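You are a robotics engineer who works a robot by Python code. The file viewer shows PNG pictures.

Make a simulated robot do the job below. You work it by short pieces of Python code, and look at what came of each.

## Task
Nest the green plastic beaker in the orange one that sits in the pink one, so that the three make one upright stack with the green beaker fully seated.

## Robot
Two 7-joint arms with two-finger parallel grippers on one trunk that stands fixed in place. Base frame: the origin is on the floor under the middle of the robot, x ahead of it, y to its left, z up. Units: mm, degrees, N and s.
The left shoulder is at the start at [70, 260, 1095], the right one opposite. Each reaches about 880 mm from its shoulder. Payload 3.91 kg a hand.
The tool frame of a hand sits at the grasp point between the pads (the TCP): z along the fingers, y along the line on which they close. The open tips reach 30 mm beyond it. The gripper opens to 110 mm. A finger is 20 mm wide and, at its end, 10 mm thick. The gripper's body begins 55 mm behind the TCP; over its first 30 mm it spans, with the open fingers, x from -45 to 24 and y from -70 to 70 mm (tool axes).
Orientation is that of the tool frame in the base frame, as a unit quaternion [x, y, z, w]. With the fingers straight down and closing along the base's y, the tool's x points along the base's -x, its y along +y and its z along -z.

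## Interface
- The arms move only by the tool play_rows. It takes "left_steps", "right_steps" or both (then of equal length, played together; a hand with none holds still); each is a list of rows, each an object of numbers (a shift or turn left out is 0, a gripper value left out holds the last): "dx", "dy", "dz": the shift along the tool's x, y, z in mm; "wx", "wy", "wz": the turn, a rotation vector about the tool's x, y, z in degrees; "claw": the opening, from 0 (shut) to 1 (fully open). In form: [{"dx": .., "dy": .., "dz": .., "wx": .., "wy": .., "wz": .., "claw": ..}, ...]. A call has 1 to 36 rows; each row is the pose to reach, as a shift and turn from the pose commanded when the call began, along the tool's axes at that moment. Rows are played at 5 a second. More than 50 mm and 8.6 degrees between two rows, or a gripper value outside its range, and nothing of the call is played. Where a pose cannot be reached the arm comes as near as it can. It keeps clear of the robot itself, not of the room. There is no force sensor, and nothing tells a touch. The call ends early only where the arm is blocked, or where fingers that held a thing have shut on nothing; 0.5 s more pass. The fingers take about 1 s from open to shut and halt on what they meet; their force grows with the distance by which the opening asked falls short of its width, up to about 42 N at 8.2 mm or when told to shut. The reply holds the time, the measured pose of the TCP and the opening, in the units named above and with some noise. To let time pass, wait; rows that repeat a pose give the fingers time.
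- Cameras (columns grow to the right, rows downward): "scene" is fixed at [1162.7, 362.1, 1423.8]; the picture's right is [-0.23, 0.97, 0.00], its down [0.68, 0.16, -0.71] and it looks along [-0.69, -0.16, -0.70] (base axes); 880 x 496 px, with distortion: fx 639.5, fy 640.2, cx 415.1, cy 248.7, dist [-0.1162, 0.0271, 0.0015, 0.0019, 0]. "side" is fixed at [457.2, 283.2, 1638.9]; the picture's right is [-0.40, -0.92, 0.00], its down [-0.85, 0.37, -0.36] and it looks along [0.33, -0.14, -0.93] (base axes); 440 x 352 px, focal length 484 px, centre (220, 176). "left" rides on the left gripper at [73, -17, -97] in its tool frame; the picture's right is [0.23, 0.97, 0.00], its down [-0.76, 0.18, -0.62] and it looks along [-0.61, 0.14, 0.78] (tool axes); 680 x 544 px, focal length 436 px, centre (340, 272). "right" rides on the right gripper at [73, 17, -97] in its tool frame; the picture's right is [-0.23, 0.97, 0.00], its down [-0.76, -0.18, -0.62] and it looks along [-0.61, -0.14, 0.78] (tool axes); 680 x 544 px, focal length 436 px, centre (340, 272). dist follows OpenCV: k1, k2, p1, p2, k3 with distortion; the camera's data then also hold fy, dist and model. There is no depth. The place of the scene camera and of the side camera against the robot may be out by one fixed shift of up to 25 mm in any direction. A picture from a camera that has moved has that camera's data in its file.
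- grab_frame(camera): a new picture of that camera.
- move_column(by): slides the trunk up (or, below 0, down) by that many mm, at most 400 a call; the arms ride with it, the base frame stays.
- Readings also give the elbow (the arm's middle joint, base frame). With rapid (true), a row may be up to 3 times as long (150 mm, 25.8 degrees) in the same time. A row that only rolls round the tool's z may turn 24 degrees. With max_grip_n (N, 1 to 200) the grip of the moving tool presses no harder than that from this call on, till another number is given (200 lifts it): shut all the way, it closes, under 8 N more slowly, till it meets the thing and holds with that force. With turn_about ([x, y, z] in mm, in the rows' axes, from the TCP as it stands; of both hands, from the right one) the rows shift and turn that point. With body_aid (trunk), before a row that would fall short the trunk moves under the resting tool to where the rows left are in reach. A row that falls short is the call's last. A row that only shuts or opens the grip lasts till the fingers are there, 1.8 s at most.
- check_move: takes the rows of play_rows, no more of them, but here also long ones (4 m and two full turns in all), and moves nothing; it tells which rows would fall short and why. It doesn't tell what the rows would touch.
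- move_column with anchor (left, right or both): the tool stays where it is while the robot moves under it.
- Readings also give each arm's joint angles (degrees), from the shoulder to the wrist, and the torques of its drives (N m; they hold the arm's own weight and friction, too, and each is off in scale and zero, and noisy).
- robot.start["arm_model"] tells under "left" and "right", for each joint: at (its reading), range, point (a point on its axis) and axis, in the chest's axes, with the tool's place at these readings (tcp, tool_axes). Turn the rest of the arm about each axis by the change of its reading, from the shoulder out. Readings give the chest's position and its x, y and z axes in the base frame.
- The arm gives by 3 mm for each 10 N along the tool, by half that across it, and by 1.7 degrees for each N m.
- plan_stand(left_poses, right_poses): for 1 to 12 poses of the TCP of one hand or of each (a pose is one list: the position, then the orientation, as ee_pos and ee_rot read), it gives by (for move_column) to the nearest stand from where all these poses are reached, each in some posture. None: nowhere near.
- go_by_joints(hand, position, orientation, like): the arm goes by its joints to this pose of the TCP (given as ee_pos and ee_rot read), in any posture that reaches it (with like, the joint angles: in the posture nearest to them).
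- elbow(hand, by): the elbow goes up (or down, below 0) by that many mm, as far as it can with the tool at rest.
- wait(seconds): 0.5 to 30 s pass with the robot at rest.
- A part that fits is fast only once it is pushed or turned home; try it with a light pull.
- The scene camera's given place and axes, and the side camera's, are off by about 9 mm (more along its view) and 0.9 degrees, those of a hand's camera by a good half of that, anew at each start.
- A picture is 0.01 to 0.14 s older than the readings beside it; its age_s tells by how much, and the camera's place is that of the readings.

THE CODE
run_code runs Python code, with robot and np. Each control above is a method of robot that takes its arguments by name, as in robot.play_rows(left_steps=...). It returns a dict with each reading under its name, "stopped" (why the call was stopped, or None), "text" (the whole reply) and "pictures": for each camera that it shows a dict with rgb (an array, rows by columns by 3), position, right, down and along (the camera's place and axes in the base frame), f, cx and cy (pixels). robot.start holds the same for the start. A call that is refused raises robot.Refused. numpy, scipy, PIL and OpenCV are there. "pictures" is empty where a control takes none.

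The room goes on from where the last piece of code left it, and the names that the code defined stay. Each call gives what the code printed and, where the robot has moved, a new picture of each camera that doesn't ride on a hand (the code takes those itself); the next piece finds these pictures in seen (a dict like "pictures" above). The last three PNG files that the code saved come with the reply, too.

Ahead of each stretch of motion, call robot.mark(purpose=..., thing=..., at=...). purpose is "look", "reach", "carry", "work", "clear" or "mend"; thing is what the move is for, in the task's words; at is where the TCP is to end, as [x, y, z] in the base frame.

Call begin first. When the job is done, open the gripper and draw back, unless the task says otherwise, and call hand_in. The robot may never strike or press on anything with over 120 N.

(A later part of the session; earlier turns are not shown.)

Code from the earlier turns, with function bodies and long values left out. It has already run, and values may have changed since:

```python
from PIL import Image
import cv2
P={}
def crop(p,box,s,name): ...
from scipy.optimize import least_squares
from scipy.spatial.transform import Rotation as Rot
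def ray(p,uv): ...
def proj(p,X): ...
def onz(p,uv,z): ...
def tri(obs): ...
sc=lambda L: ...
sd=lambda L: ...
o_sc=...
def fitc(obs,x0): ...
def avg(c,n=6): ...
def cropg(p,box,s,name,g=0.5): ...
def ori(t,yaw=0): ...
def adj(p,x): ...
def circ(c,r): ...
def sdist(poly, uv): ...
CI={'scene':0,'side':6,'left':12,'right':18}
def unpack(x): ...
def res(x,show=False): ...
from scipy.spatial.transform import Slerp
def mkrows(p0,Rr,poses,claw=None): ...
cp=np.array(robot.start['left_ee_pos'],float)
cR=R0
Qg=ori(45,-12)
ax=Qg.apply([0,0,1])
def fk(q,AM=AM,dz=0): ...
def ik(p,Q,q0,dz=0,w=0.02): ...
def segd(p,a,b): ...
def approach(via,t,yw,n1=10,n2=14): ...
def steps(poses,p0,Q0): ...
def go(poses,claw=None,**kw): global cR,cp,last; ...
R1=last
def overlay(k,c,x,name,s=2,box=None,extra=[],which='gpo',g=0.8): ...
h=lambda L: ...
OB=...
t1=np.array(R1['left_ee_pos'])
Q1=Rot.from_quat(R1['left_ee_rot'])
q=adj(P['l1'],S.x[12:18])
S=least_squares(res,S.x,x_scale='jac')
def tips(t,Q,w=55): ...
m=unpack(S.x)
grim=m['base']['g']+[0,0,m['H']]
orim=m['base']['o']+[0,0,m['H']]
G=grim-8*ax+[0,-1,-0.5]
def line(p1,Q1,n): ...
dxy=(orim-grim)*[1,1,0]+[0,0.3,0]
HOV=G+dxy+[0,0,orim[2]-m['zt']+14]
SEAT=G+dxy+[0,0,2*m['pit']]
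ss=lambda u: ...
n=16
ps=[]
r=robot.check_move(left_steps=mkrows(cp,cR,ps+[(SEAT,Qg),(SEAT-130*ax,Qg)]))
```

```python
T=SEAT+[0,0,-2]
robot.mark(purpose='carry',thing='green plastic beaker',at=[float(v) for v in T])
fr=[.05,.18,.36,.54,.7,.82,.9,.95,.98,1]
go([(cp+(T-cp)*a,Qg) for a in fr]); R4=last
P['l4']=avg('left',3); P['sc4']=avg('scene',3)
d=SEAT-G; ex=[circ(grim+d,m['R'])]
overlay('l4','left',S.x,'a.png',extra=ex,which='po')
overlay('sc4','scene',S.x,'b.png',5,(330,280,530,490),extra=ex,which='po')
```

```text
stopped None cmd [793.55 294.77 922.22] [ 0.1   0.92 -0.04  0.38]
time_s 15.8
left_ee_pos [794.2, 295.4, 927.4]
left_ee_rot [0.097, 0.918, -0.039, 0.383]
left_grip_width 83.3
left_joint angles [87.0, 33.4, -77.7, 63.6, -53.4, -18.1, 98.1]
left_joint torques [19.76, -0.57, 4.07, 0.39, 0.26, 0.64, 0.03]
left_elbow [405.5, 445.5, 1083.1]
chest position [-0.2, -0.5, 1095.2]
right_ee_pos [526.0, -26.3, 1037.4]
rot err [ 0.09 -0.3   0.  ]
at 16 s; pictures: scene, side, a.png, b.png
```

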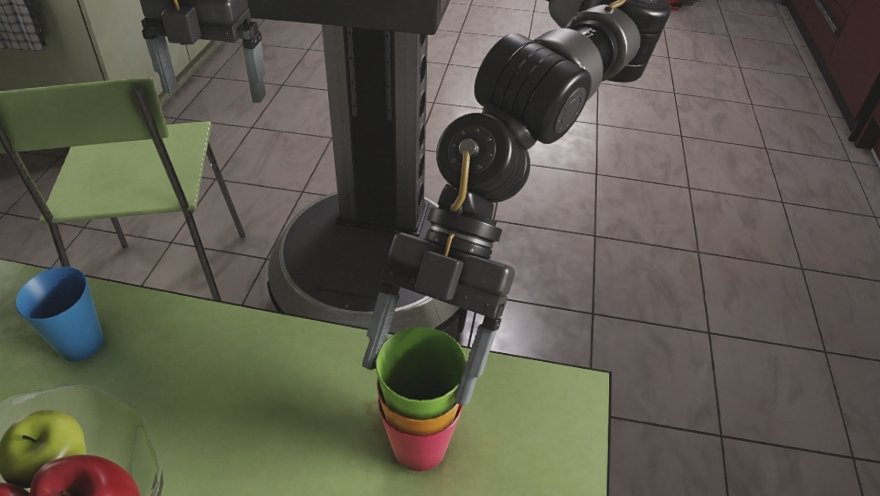

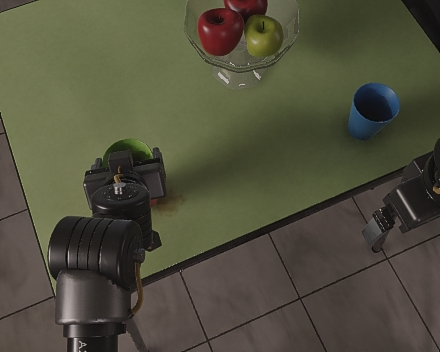

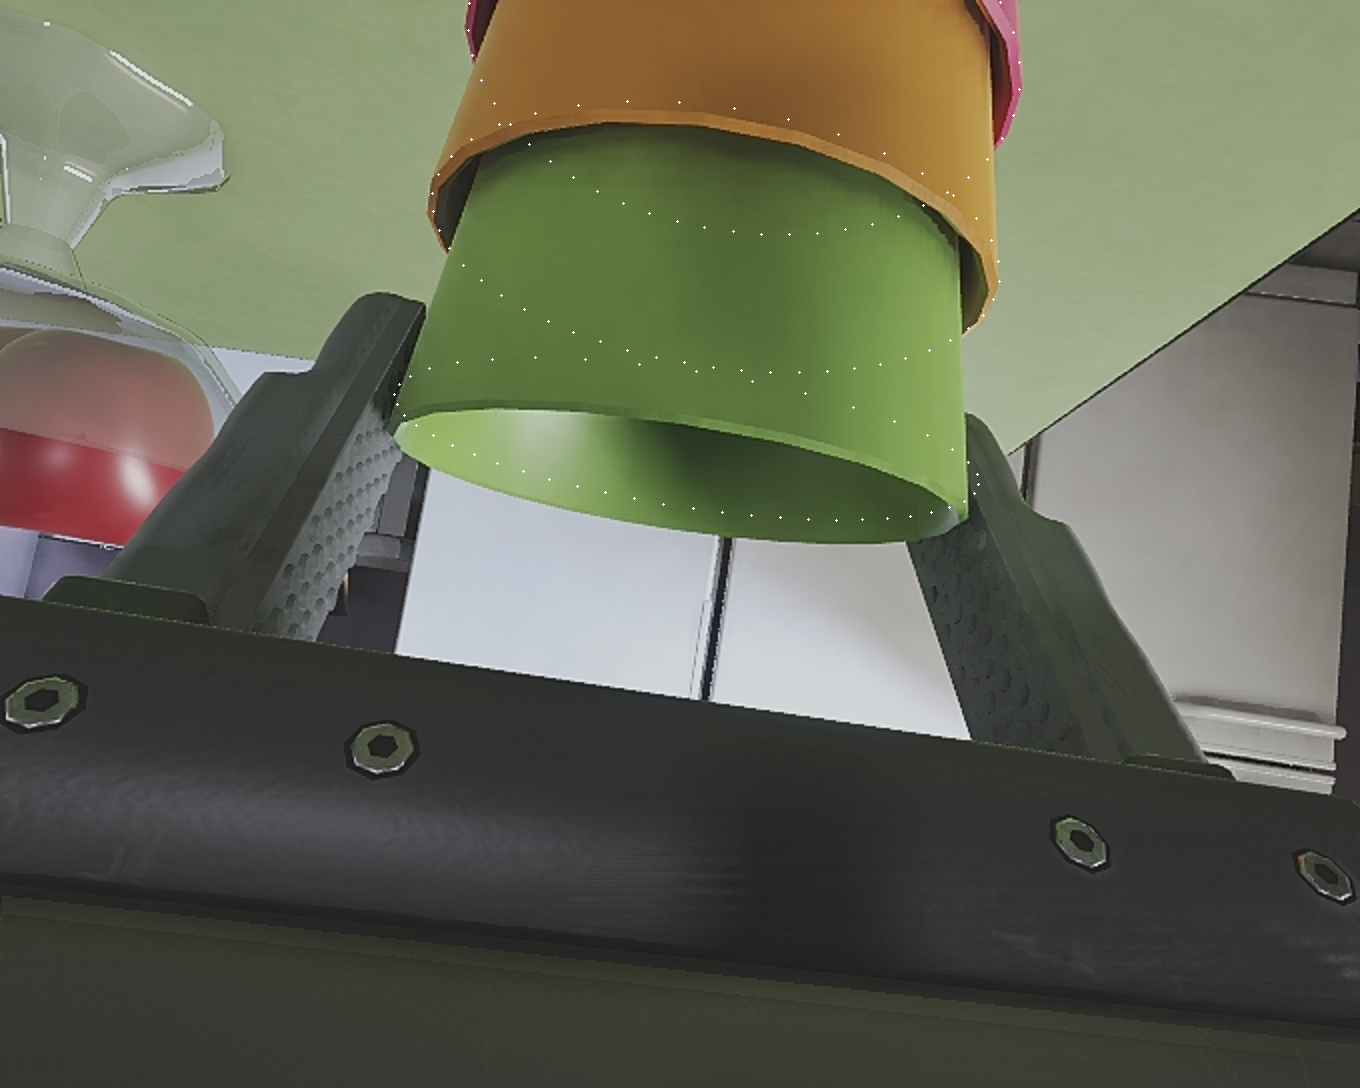

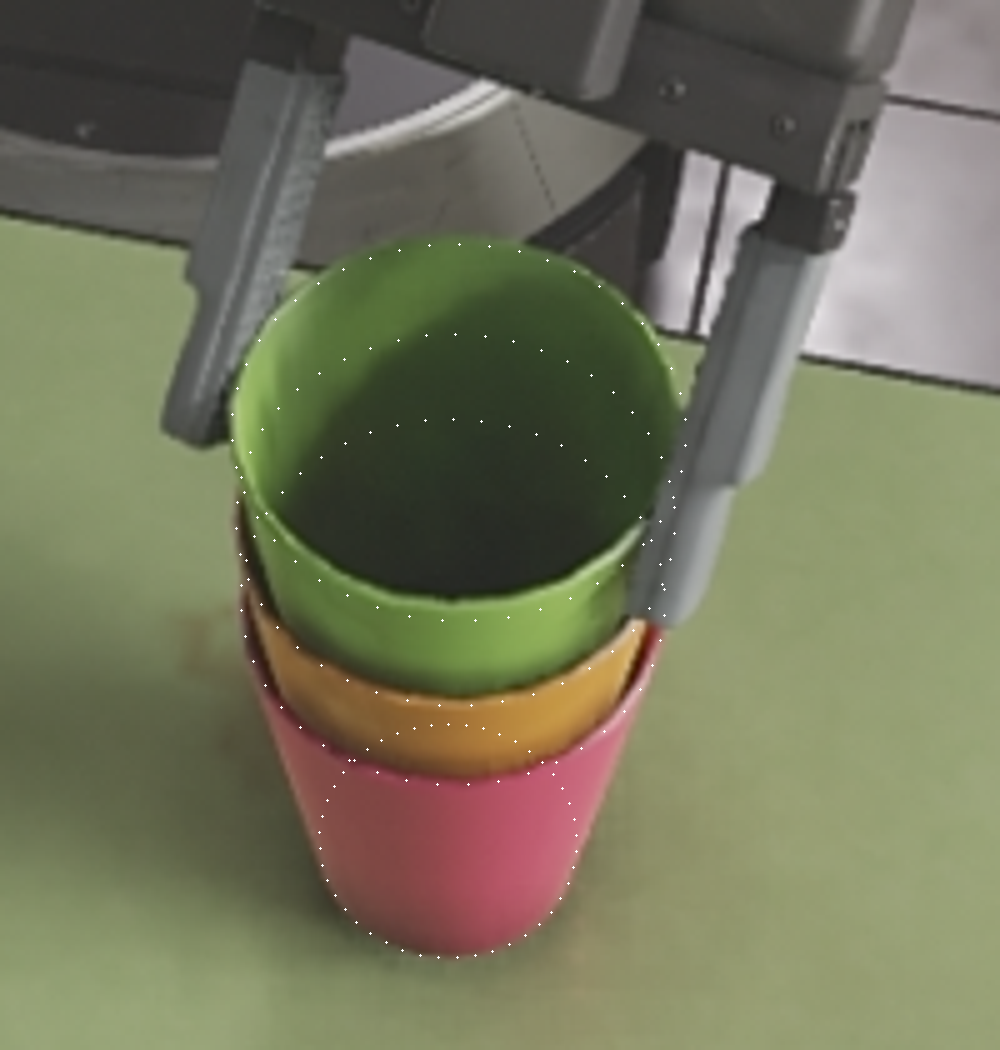

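```python
def tcirc(c,r,a,b): return np.array(c)+Rot.from_rotvec(np.radians([a,b,0])).apply(circ([0,0,0],r))
def fitrim(obs,c0,Rr=None):
    def f(x):
        return np.concatenate([w*sdist(proj(adj(P[k],S.x[CI[c]:CI[c]+6]),tcirc(x[:3],x[5] if Rr is None else Rr,x[3],x[4])),uv) for k,c,uv,w in obs]+[[(x[5]-42.3)*0.5]])
    s=least_squares(f,np.r_[c0,0,0,42.3]); return s.x,np.std(s.fun).round(2)
s4=lambda L:np.array(L)/5+[330,280]
gl=h([(393,433),(420,410),(520,400),(640,408),(780,432),(900,468),(955,498),(967,518),(900,541),(800,542),(650,527),(520,499),(430,466)])
ol=h([(428,210),(445,163),(520,124),(620,109),(720,115),(820,138),(900,172),(970,228),(998,285),(980,322),(440,243)])
gs=s4([(230,410),(258,330),(340,262),(455,234),(560,255),(640,315),(680,400),(630,540),(550,590),(455,605),(350,580),(265,508)])
print('green',fitrim([('l4','left',gl,.5),('sc4','scene',gs,1)],orim+[0,0,30]))
print('orange',fitrim([('l4','left',ol,.5),('scene','scene',o_sc,1)],orim))
print('green',fitrim([('l4','left',gl,1)],orim+[0,0,30],42.3))
print('orange',fitrim([('l4','left',ol,1)],orim,42.3))
for o in OB:
    if o[0]=='l1' and o[2]=='rim': print(o[3],fitrim([('l1','left',o[4],1)],m['base'][o[3]]+[0,0,102],42.3))
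cropg(P['l4'],(180,0,530,290),4,'a.png',0.7)
cropg(P['sc4'],(360,315,490,480),7,'b.png',0.7)
cropg(P['l1'],(480,130,680,280),6,'c.png',0.7)
```

```text
green (array([799.48, 294.27, 923.73,  -0.3 ,  -0.39,  41.74]), np.float64(0.24))
orange (array([799.47, 294.05, 890.52,   0.47,  -0.3 ,  42.52]), np.float64(0.42))
green (array([801.3 , 294.11, 923.39,  -0.29,  -0.41,  42.3 ]), np.float64(0.4))
orange (array([798.46, 293.94, 890.96,   0.39,  -0.15,  42.3 ]), np.float64(0.52))
g (array([752.59, 159.7 , 860.45,  -0.07,  -0.1 ,  42.3 ]), np.float64(0.34))
o (array([804.38, 297.92, 888.14,  -0.1 ,  -0.65,  42.3 ]), np.float64(0.19))
p (array([799.82, 294.08, 859.42,  -0.61,   0.32,  42.3 ]), np.float64(0.08))
at 16 s; pictures: a.png, b.png, c.png
```

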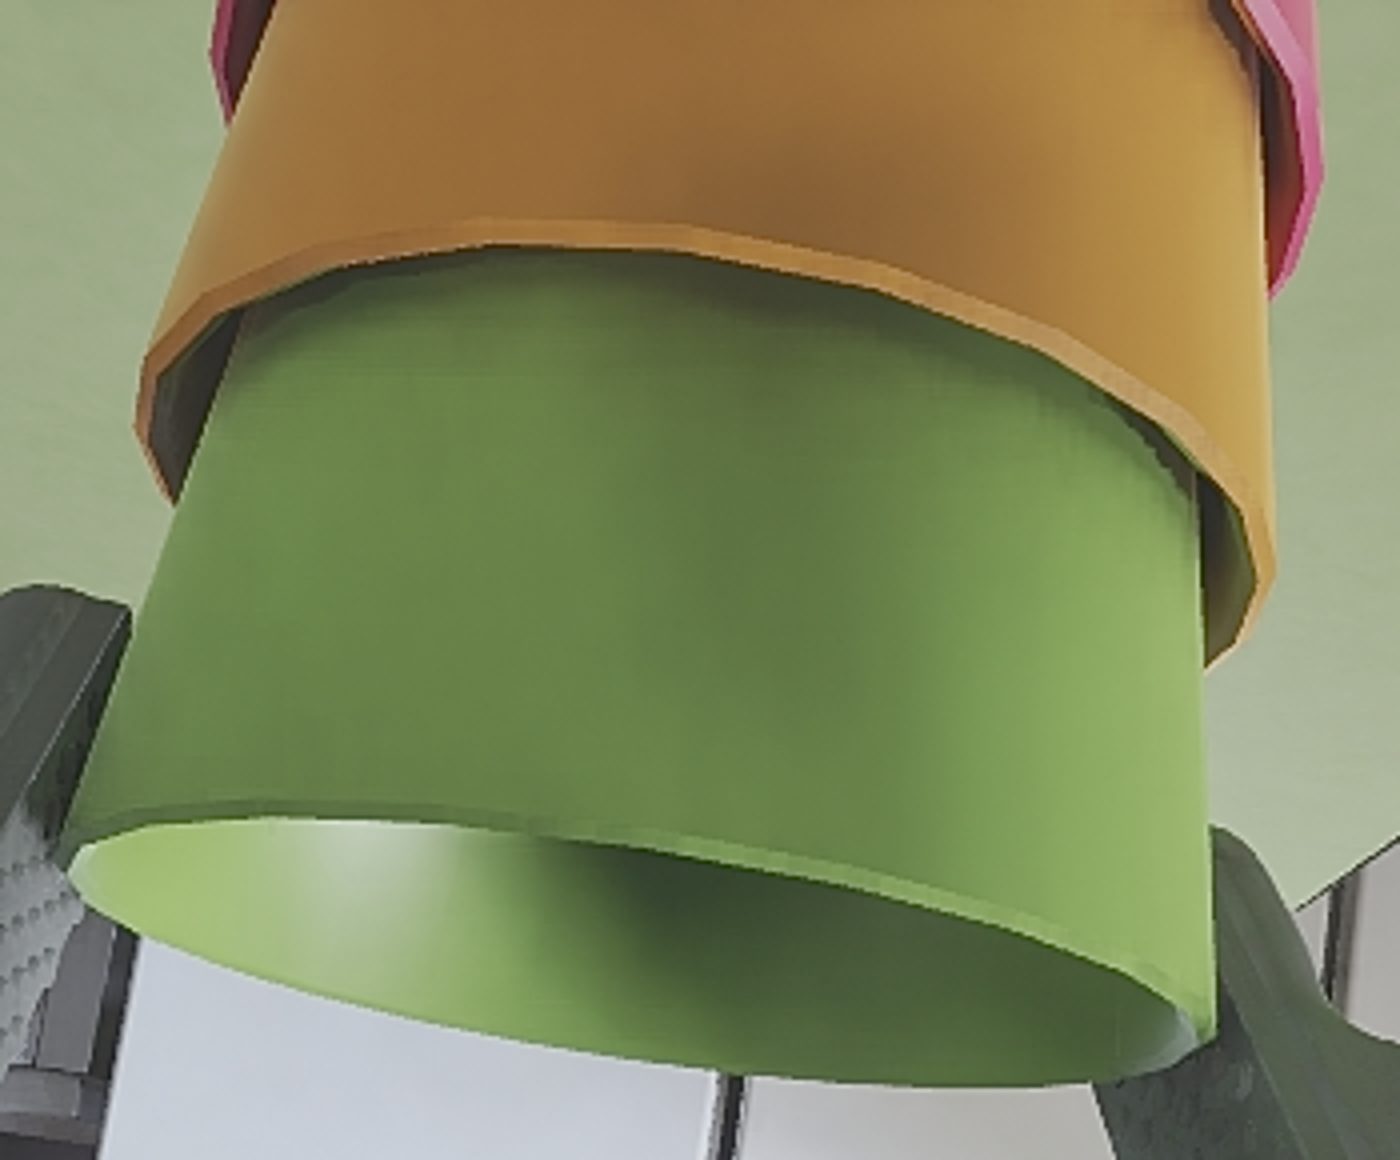

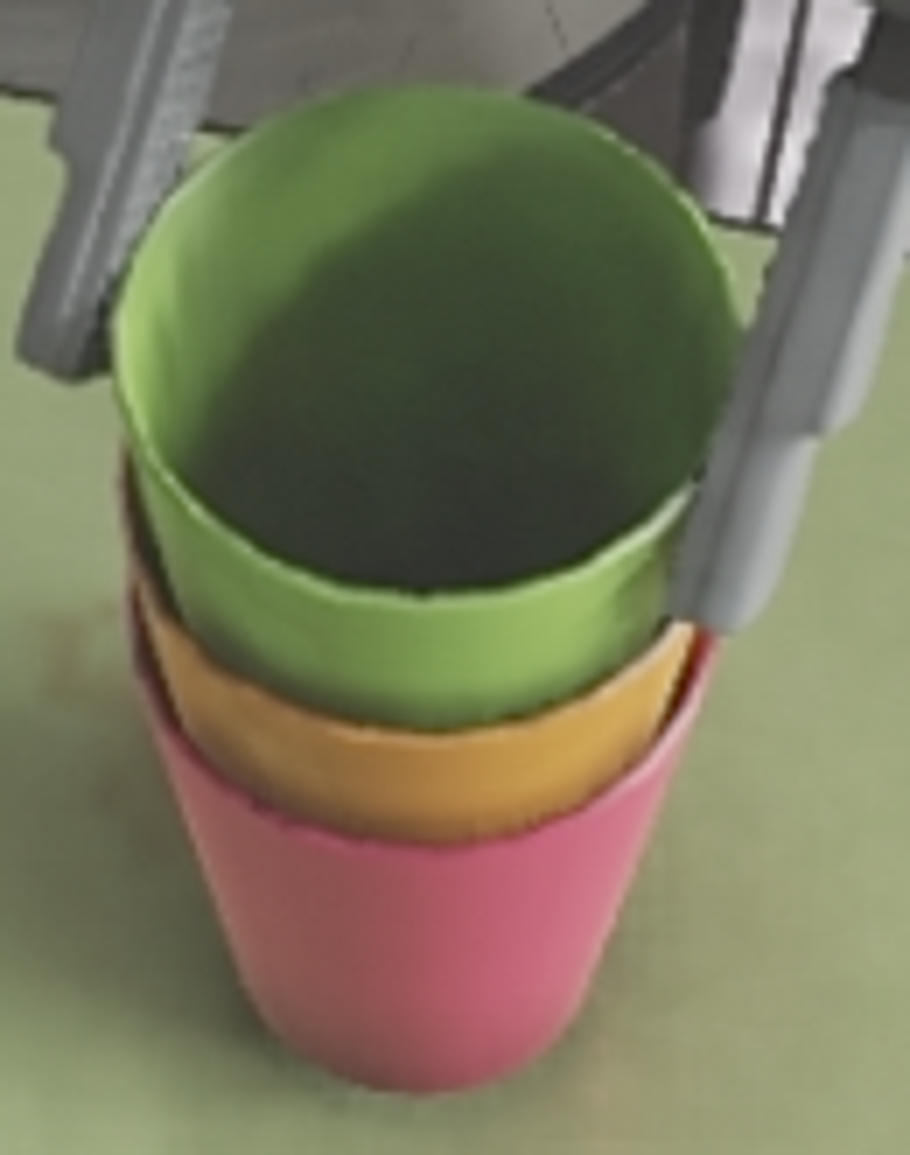

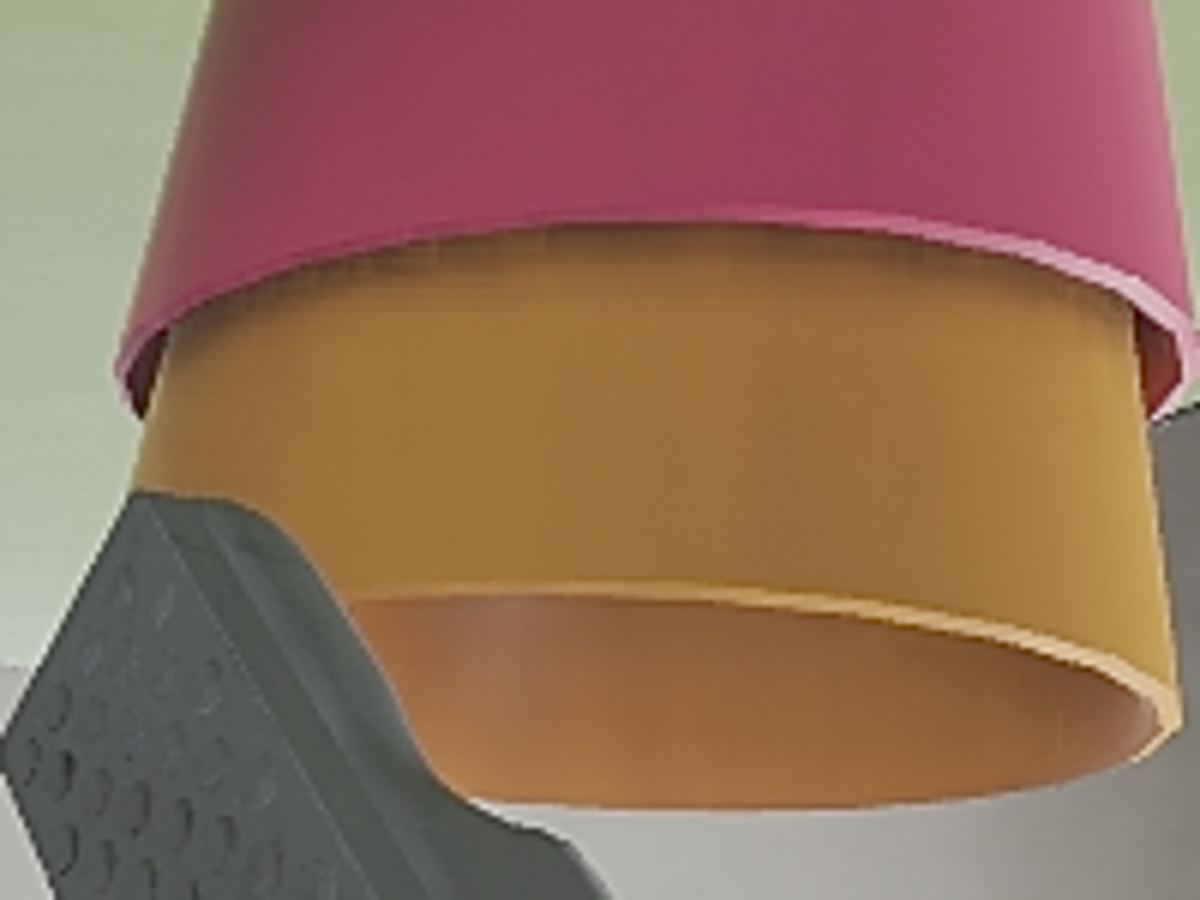

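```python
from scipy.ndimage import map_coordinates
def unwrap(k,c,cen,tilt=(0,0),a0=0,a1=360):
    q=adj(P[k],S.x[CI[c]:CI[c]+6]); A=np.radians(np.arange(a0,a1,0.25)); rr=np.arange(38,46,0.04)
    X=np.stack([np.outer(rr,np.cos(A)),np.outer(rr,np.sin(A)),np.zeros((len(rr),len(A)))],-1).reshape(-1,3)
    X=Rot.from_rotvec(np.radians([*tilt,0])).apply(X)+cen
    uv=proj(q,X)-0.5
    im=np.stack([map_coordinates(P[k]['rgbf'][...,i],[uv[:,1],uv[:,0]],order=1) for i in range(3)],-1).reshape(len(rr),len(A),3)
    im=np.ascontiguousarray(np.clip(im*1.4,0,255).astype(np.uint8))
    for a in range(a0,a1,15):
        cv2.line(im,((a-a0)*4,0),((a-a0)*4,10),(255,255,255),1); cv2.putText(im,str(a),((a-a0)*4-10,22),0,0.35,(255,255,255),1)
    return im
Image.fromarray(np.vstack([unwrap('l4','left',[798.46,293.94,890.96],(.39,-.15)),unwrap('l1','left',[752.59,159.7,860.45]),unwrap('l4','left',[798.7,294,861]),unwrap('l4','left',[801.3,294.11,923.39],(-.29,-.41))])).save('a.png')
q=adj(P['l4'],S.x[12:18])
def angs(uv,c):
    X=onz(q,np.array(uv)/4+[180,0],c[2])-c; return np.degrees(np.arctan2(X[:,1],X[:,0]))%360
print(angs([(142,358),(200,293),(315,243),(485,216),(690,226),(893,268),(1065,335),(1185,420),(1255,500),(1277,580)],np.array([798.46,293.94,890.96])))
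print(angs([(1310,80),(1325,170),(210,50)],np.array([798.7,294,861])))
cropg(P['l1'],(230,60,440,175),6,'b.png',0.9)
```

```text
[239.44 224.76 210.   194.77 179.51 164.46 149.58 134.21 119.38 103.33]
[119.07 106.47 253.48]
at 16 s; pictures: a.png, b.png
```

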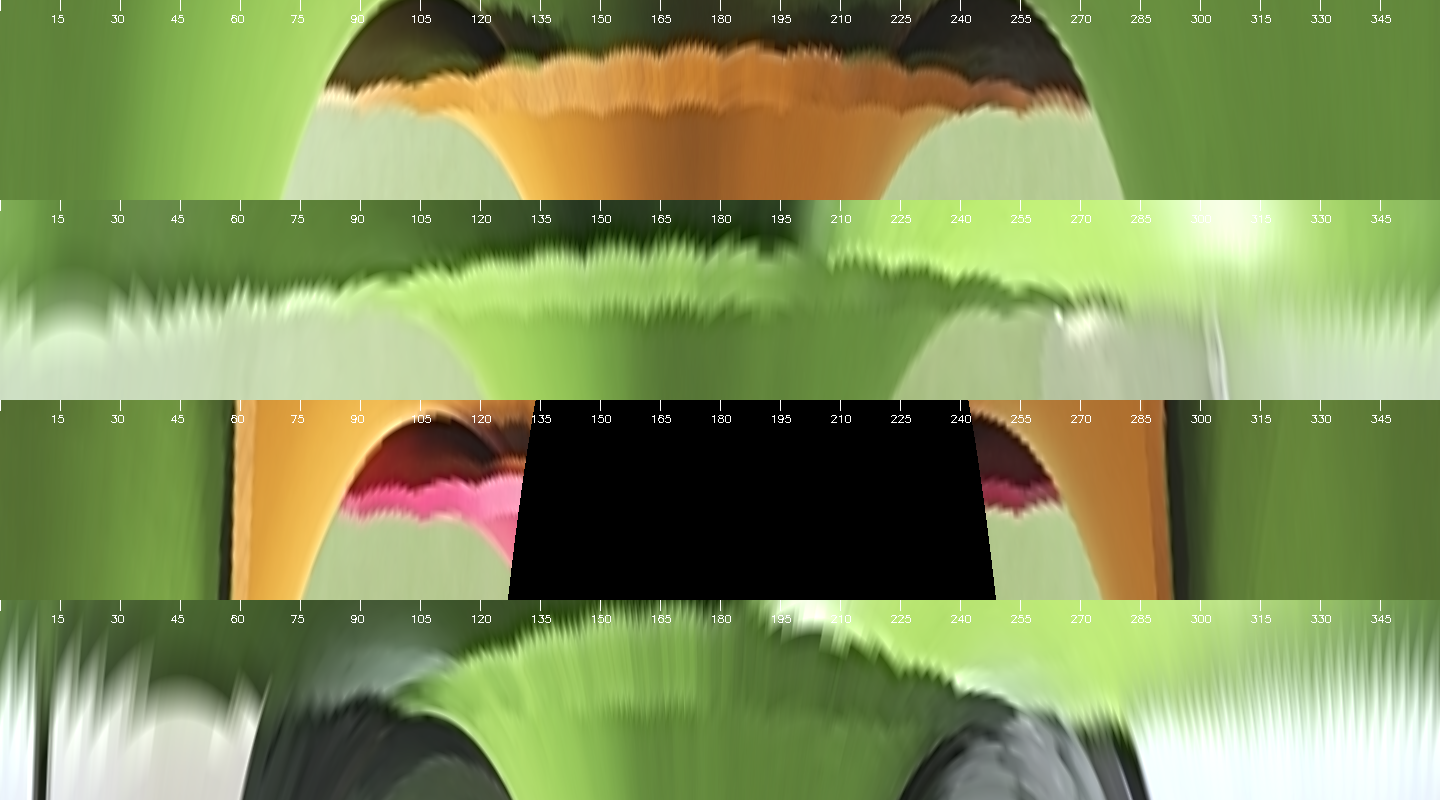

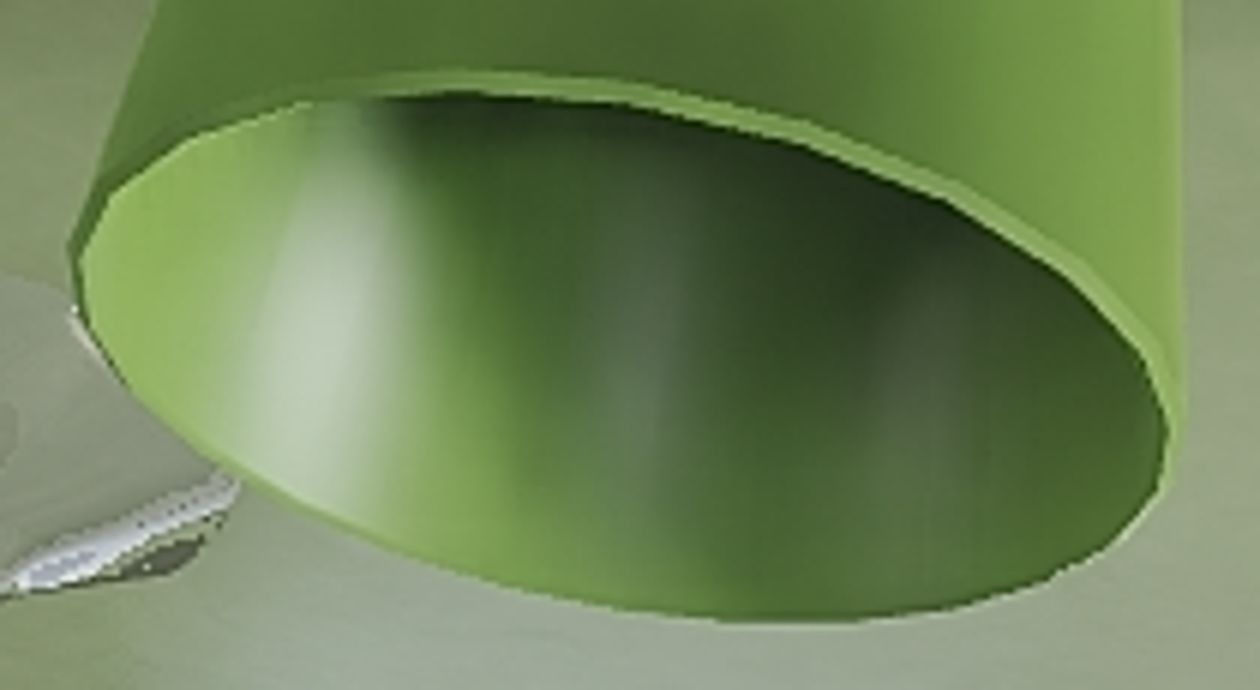

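```python
q1=adj(P['l1'],S.x[12:18]); c=np.array([752.59,159.7,860.9])
X=onz(q1,np.array([(80,262),(108,198),(188,142),(310,103),(465,92),(630,105),(795,145),(945,205),(1062,277),(1138,355),(1168,428)])/6+[230,60],c[2])-c
ph=np.degrees(np.arctan2(X[:,1],X[:,0]))%15; print(ph); dpsi=14.5-np.median(ph); print(dpsi)
assert 2<dpsi<4.5
cen=np.array([799.3,294.2,0])
def tw(a,z):
    Z=Rot.from_euler('z',a,degrees=True); p=cen+Z.apply(T-cen); p[2]=z; return (p,Z*Qg)
robot.mark(purpose='work',thing='green plastic beaker',at=[float(v) for v in tw(dpsi,920)[0]])
go([tw(0,927),tw(0.3,930),tw(dpsi*0.75,930),tw(dpsi,928),tw(dpsi,924),tw(dpsi,920)]); R5=last
P['l5']=avg('left',3); P['sc5']=avg('scene',3)
overlay('l5','left',S.x,'a.png',extra=ex,which='po')
overlay('sc5','scene',S.x,'b.png',5,(330,280,530,490),extra=ex,which='po')
cropg(P['l5'],(180,0,530,290),4,'c.png',0.7)
```

```text
[12.57 12.8  11.94 11.11 10.81 11.13 11.3  11.01 10.7  10.17 10.16]
3.3940216343362977
stopped None cmd [793.52 294.43 920.  ] [ 0.07  0.92 -0.03  0.38]
time_s 17.2
left_ee_pos [792.5, 295.7, 925.9]
left_ee_rot [0.069, 0.919, -0.028, 0.387]
left_grip_width 83.8
left_joint angles [87.7, 33.2, -79.4, 65.0, -53.4, -20.7, 102.8]
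left_joint torques [18.5, -0.7, 3.33, 0.33, -0.32, 0.84, -0.01]
left_elbow [402.7, 439.6, 1085.6]
chest position [-0.2, -0.3, 1093.7]
right_ee_pos [525.7, -26.3, 1037.8]
rot err [ 0.01 -0.67  0.06]
at 17 s; pictures: scene, side, a.png, b.png, c.png
```

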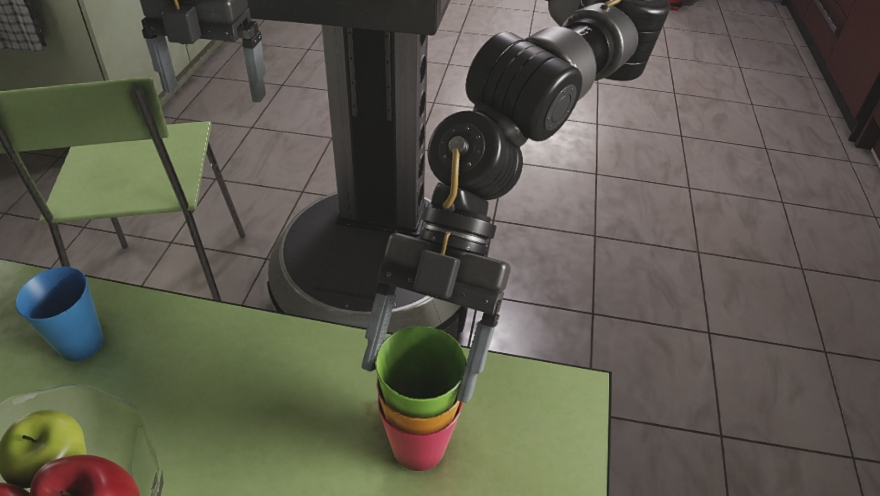

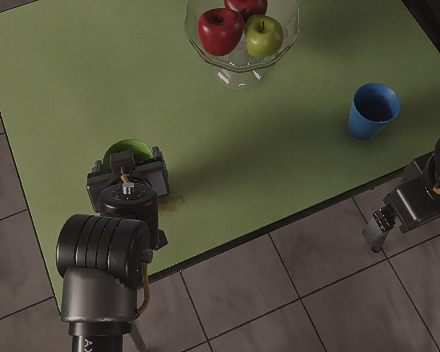

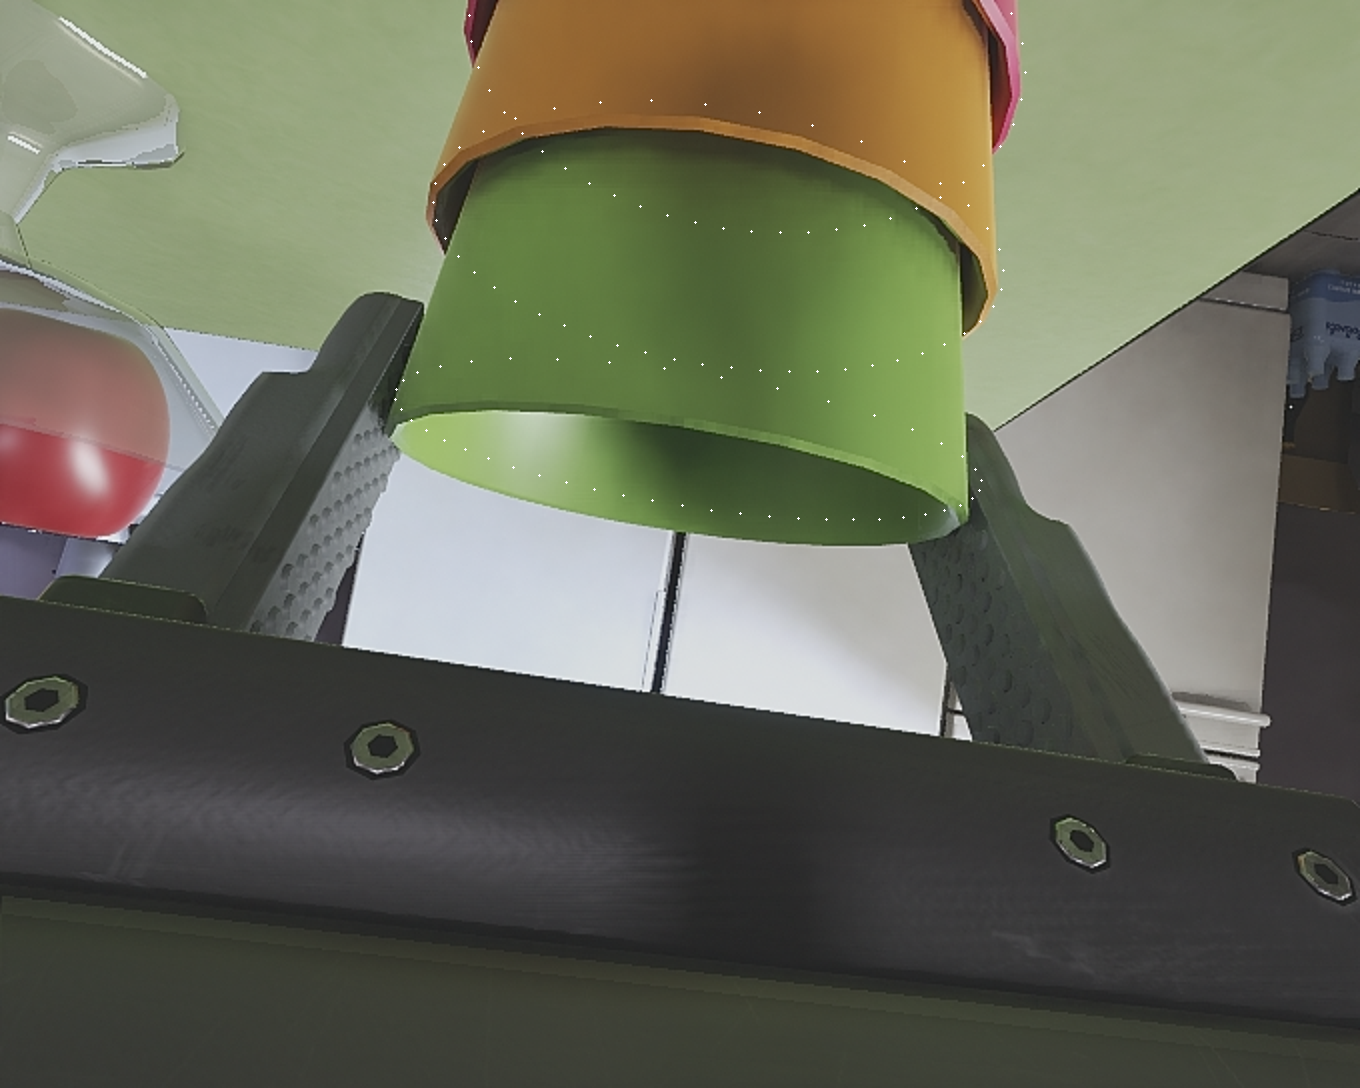

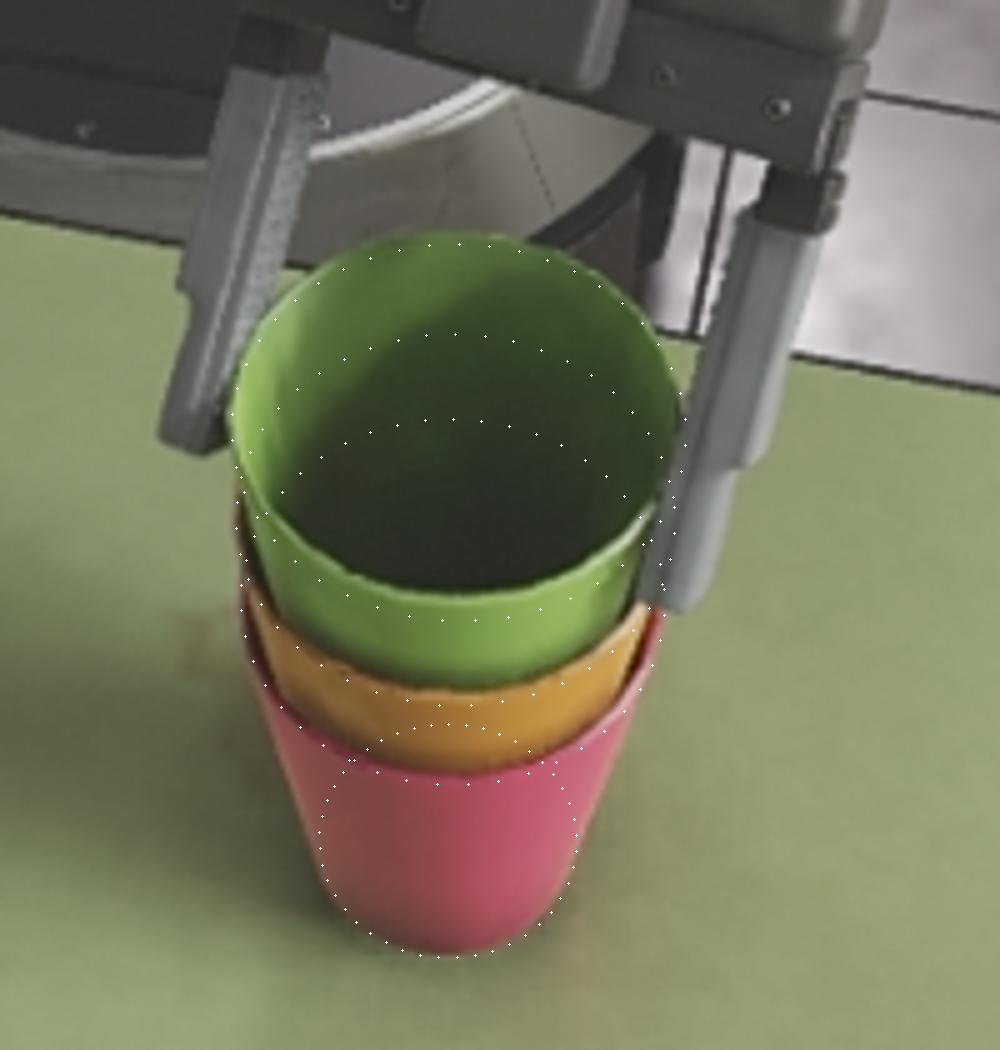

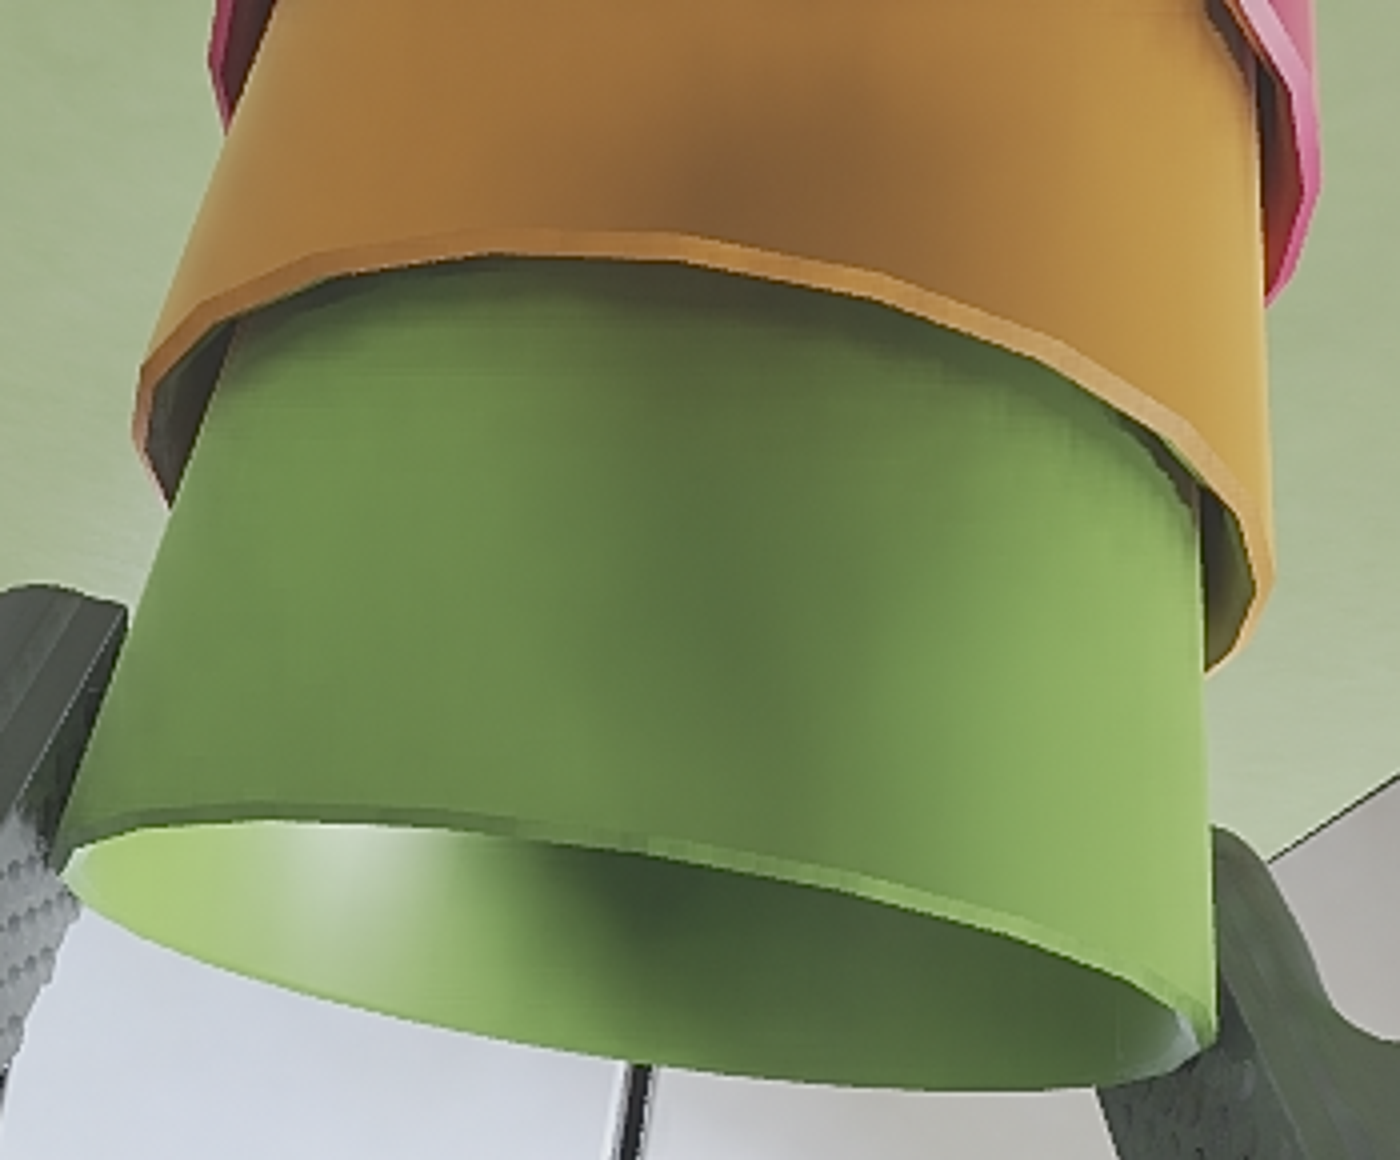

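```python
def strip(k,box,s):
    a=P[k]['rgbf'][box[1]:box[3],box[0]:box[2]]; a=np.clip((a-30)*1.7,0,255).astype(np.uint8)
    return np.array(Image.fromarray(a).resize((a.shape[1]*s[0],a.shape[0]*s[1]),Image.BICUBIC))
def shear(k,y0,n=45,sl=0.15):
    u,v=np.meshgrid(np.arange(190,510,0.25),np.arange(0,n,0.125))
    im=np.stack([map_coordinates(P[k]['rgbf'][...,i],[v+y0+sl*(u-340),u],order=3) for i in range(3)],-1)
    return np.clip((im-20)*1.6,0,255).astype(np.uint8)
Image.fromarray(np.vstack([shear(k,203,35) for k in ['l3','l4','l5']])).save('a.png')
Image.fromarray(np.vstack([shear(k,50,50) for k in ['l4','l5']])).save('b.png')
gl5=h([(391,434),(420,411),(520,402),(640,410),(780,434),(900,469),(955,498),(968,519),(900,543),(800,544),(650,528),(520,500),(430,467)])
ol5=h([(426,215),(445,168),(520,127),(620,114),(720,120),(820,143),(900,177),(970,236),(997,290),(980,326),(438,245)])
print('green',fitrim([('l5','left',gl5,1)],orim+[0,0,30],42.3))
o5=fitrim([('l5','left',ol5,1)],orim,42.3); print('orange',o5)
Image.fromarray(np.vstack([unwrap('l4','left',[798.46,293.94,890.96],(.39,-.15)),unwrap('l5','left',o5[0][:3],o5[0][3:5]),unwrap('l4','left',[798.7,294,861]),unwrap('l5','left',o5[0][:3]-[-0.3,0,30])])).save('c.png')
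```

```text
green (array([801.12, 294.08, 923.68,  -0.42,  -0.68,  42.3 ]), np.float64(0.22))
orange (array([799.21, 293.56, 891.76,   0.32,  -0.98,  42.3 ]), np.float64(0.64))
at 17 s; pictures: a.png, b.png, c.png
```

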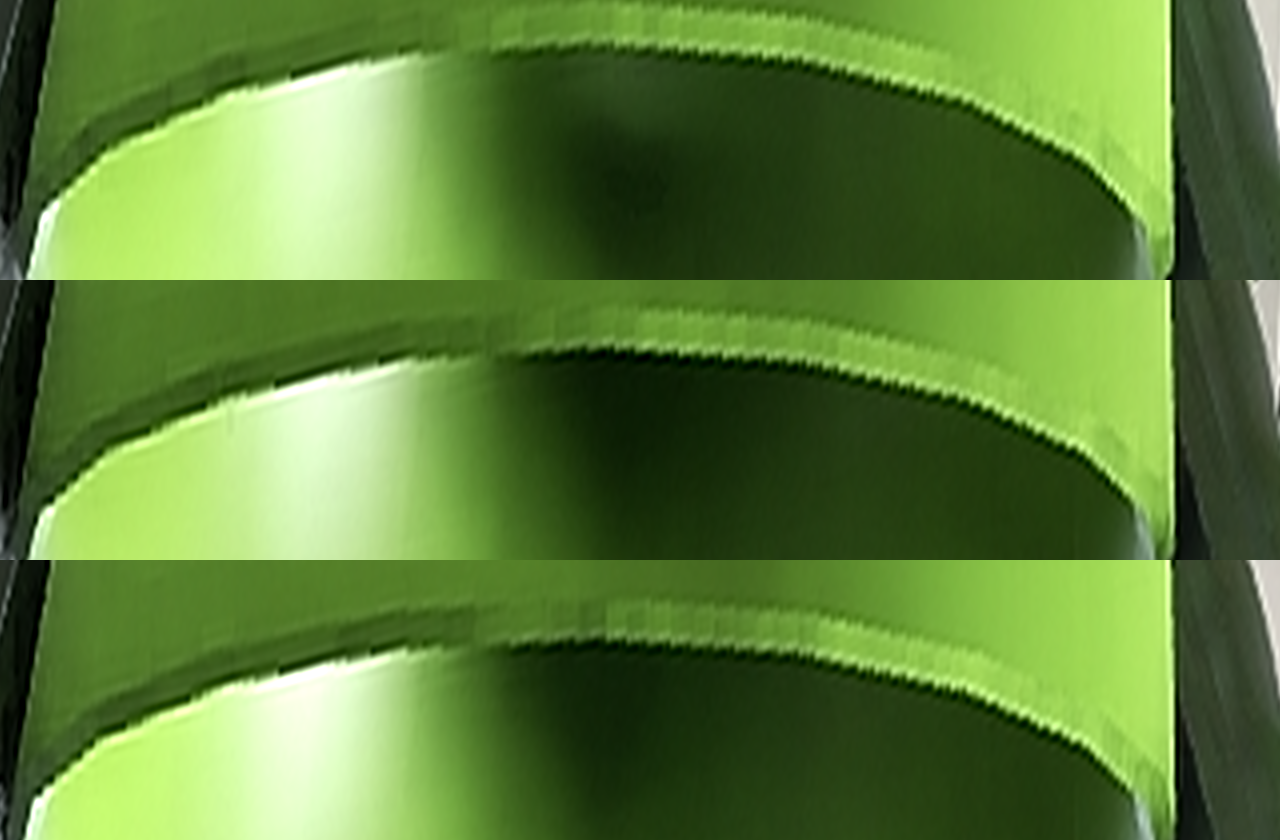

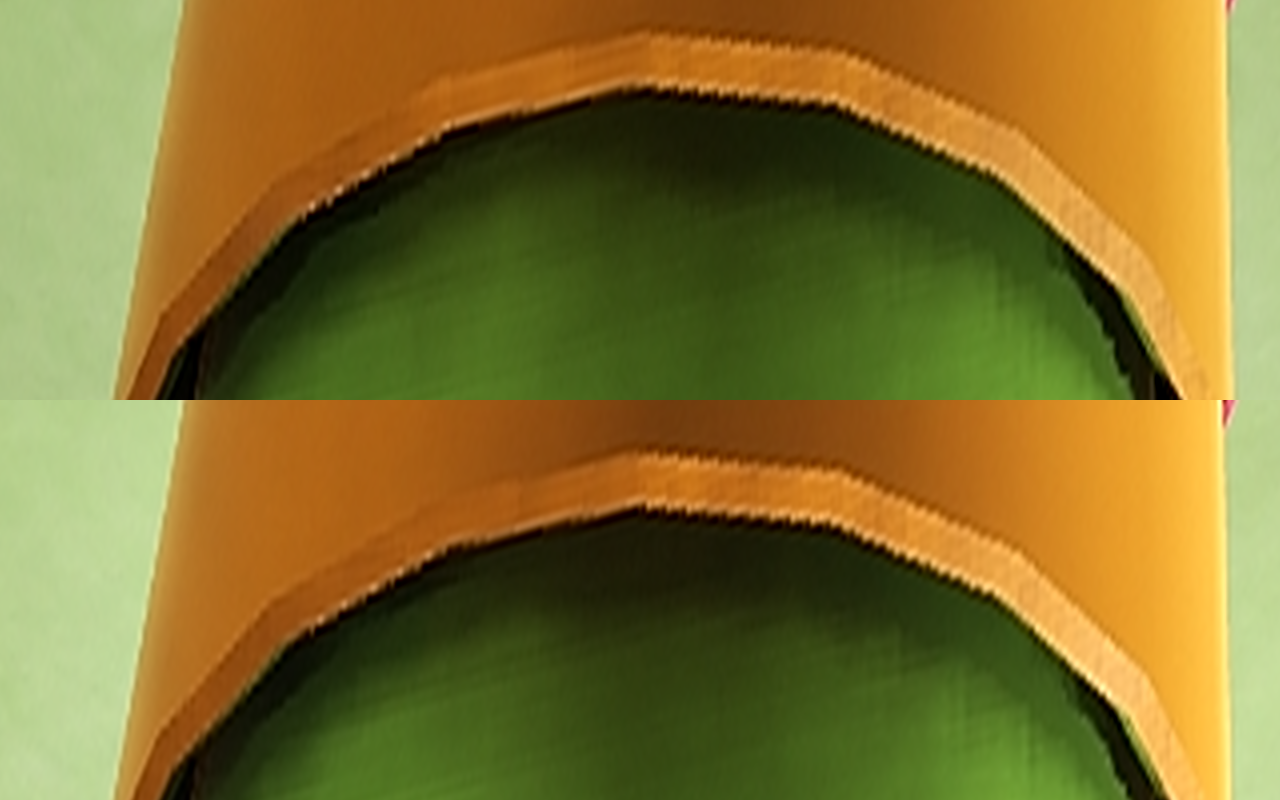

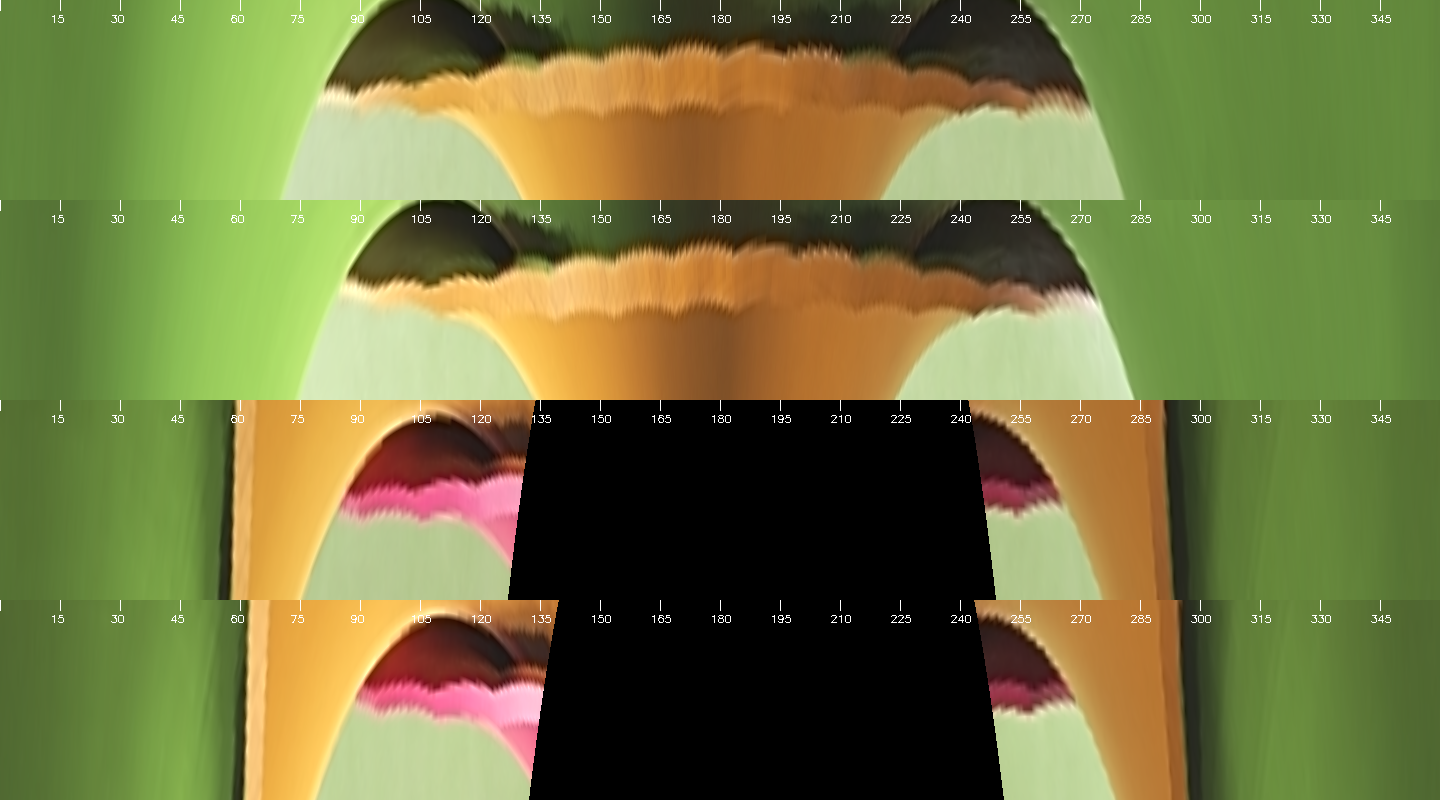

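```python
U=cp.copy(); U[2]=925.5; Qe=cR; axe=Qe.apply([0,0,1]); END=U-140*axe
robot.mark(purpose='clear',thing='green plastic beaker',at=[float(v) for v in END])
ps=[(U,Qe),(U,Qe)]+[(U+(END-U)*ss(i/7),Qe) for i in range(1,8)]
go(ps,[None]+[1]*8)
P['l6']=avg('left',3); P['sc6']=avg('scene',3); P['sd6']=avg('side',3)
ex=[circ(orim+[0,0,32],m['R'])]
overlay('l6','left',S.x,'a.png',extra=ex,which='po')
overlay('sc6','scene',S.x,'b.png',5,(330,280,530,490),extra=ex,which='po')
overlay('sd6','side',S.x,'c.png',7,(60,100,200,230),extra=ex,which='po')
```

```text
stopped None cmd [ 695.64  309.25 1024.49] [ 0.07  0.92 -0.03  0.38]
time_s 19.7
left_ee_pos [694.9, 309.6, 1023.9]
left_ee_rot [0.068, 0.921, -0.029, 0.382]
left_grip_width 109.8
left_joint angles [98.1, 44.3, -76.6, 91.3, -72.4, -20.9, 123.2]
left_joint torques [22.67, -1.91, 7.64, -0.79, 1.34, 0.01, 0.07]
left_elbow [360.9, 503.3, 1142.9]
chest position [0.7, -0.1, 1093.5]
right_ee_pos [526.5, -25.4, 1035.9]
rot err [-0.09 -0.05  0.13]
at 20 s; pictures: scene, side, a.png, b.png, c.png
```

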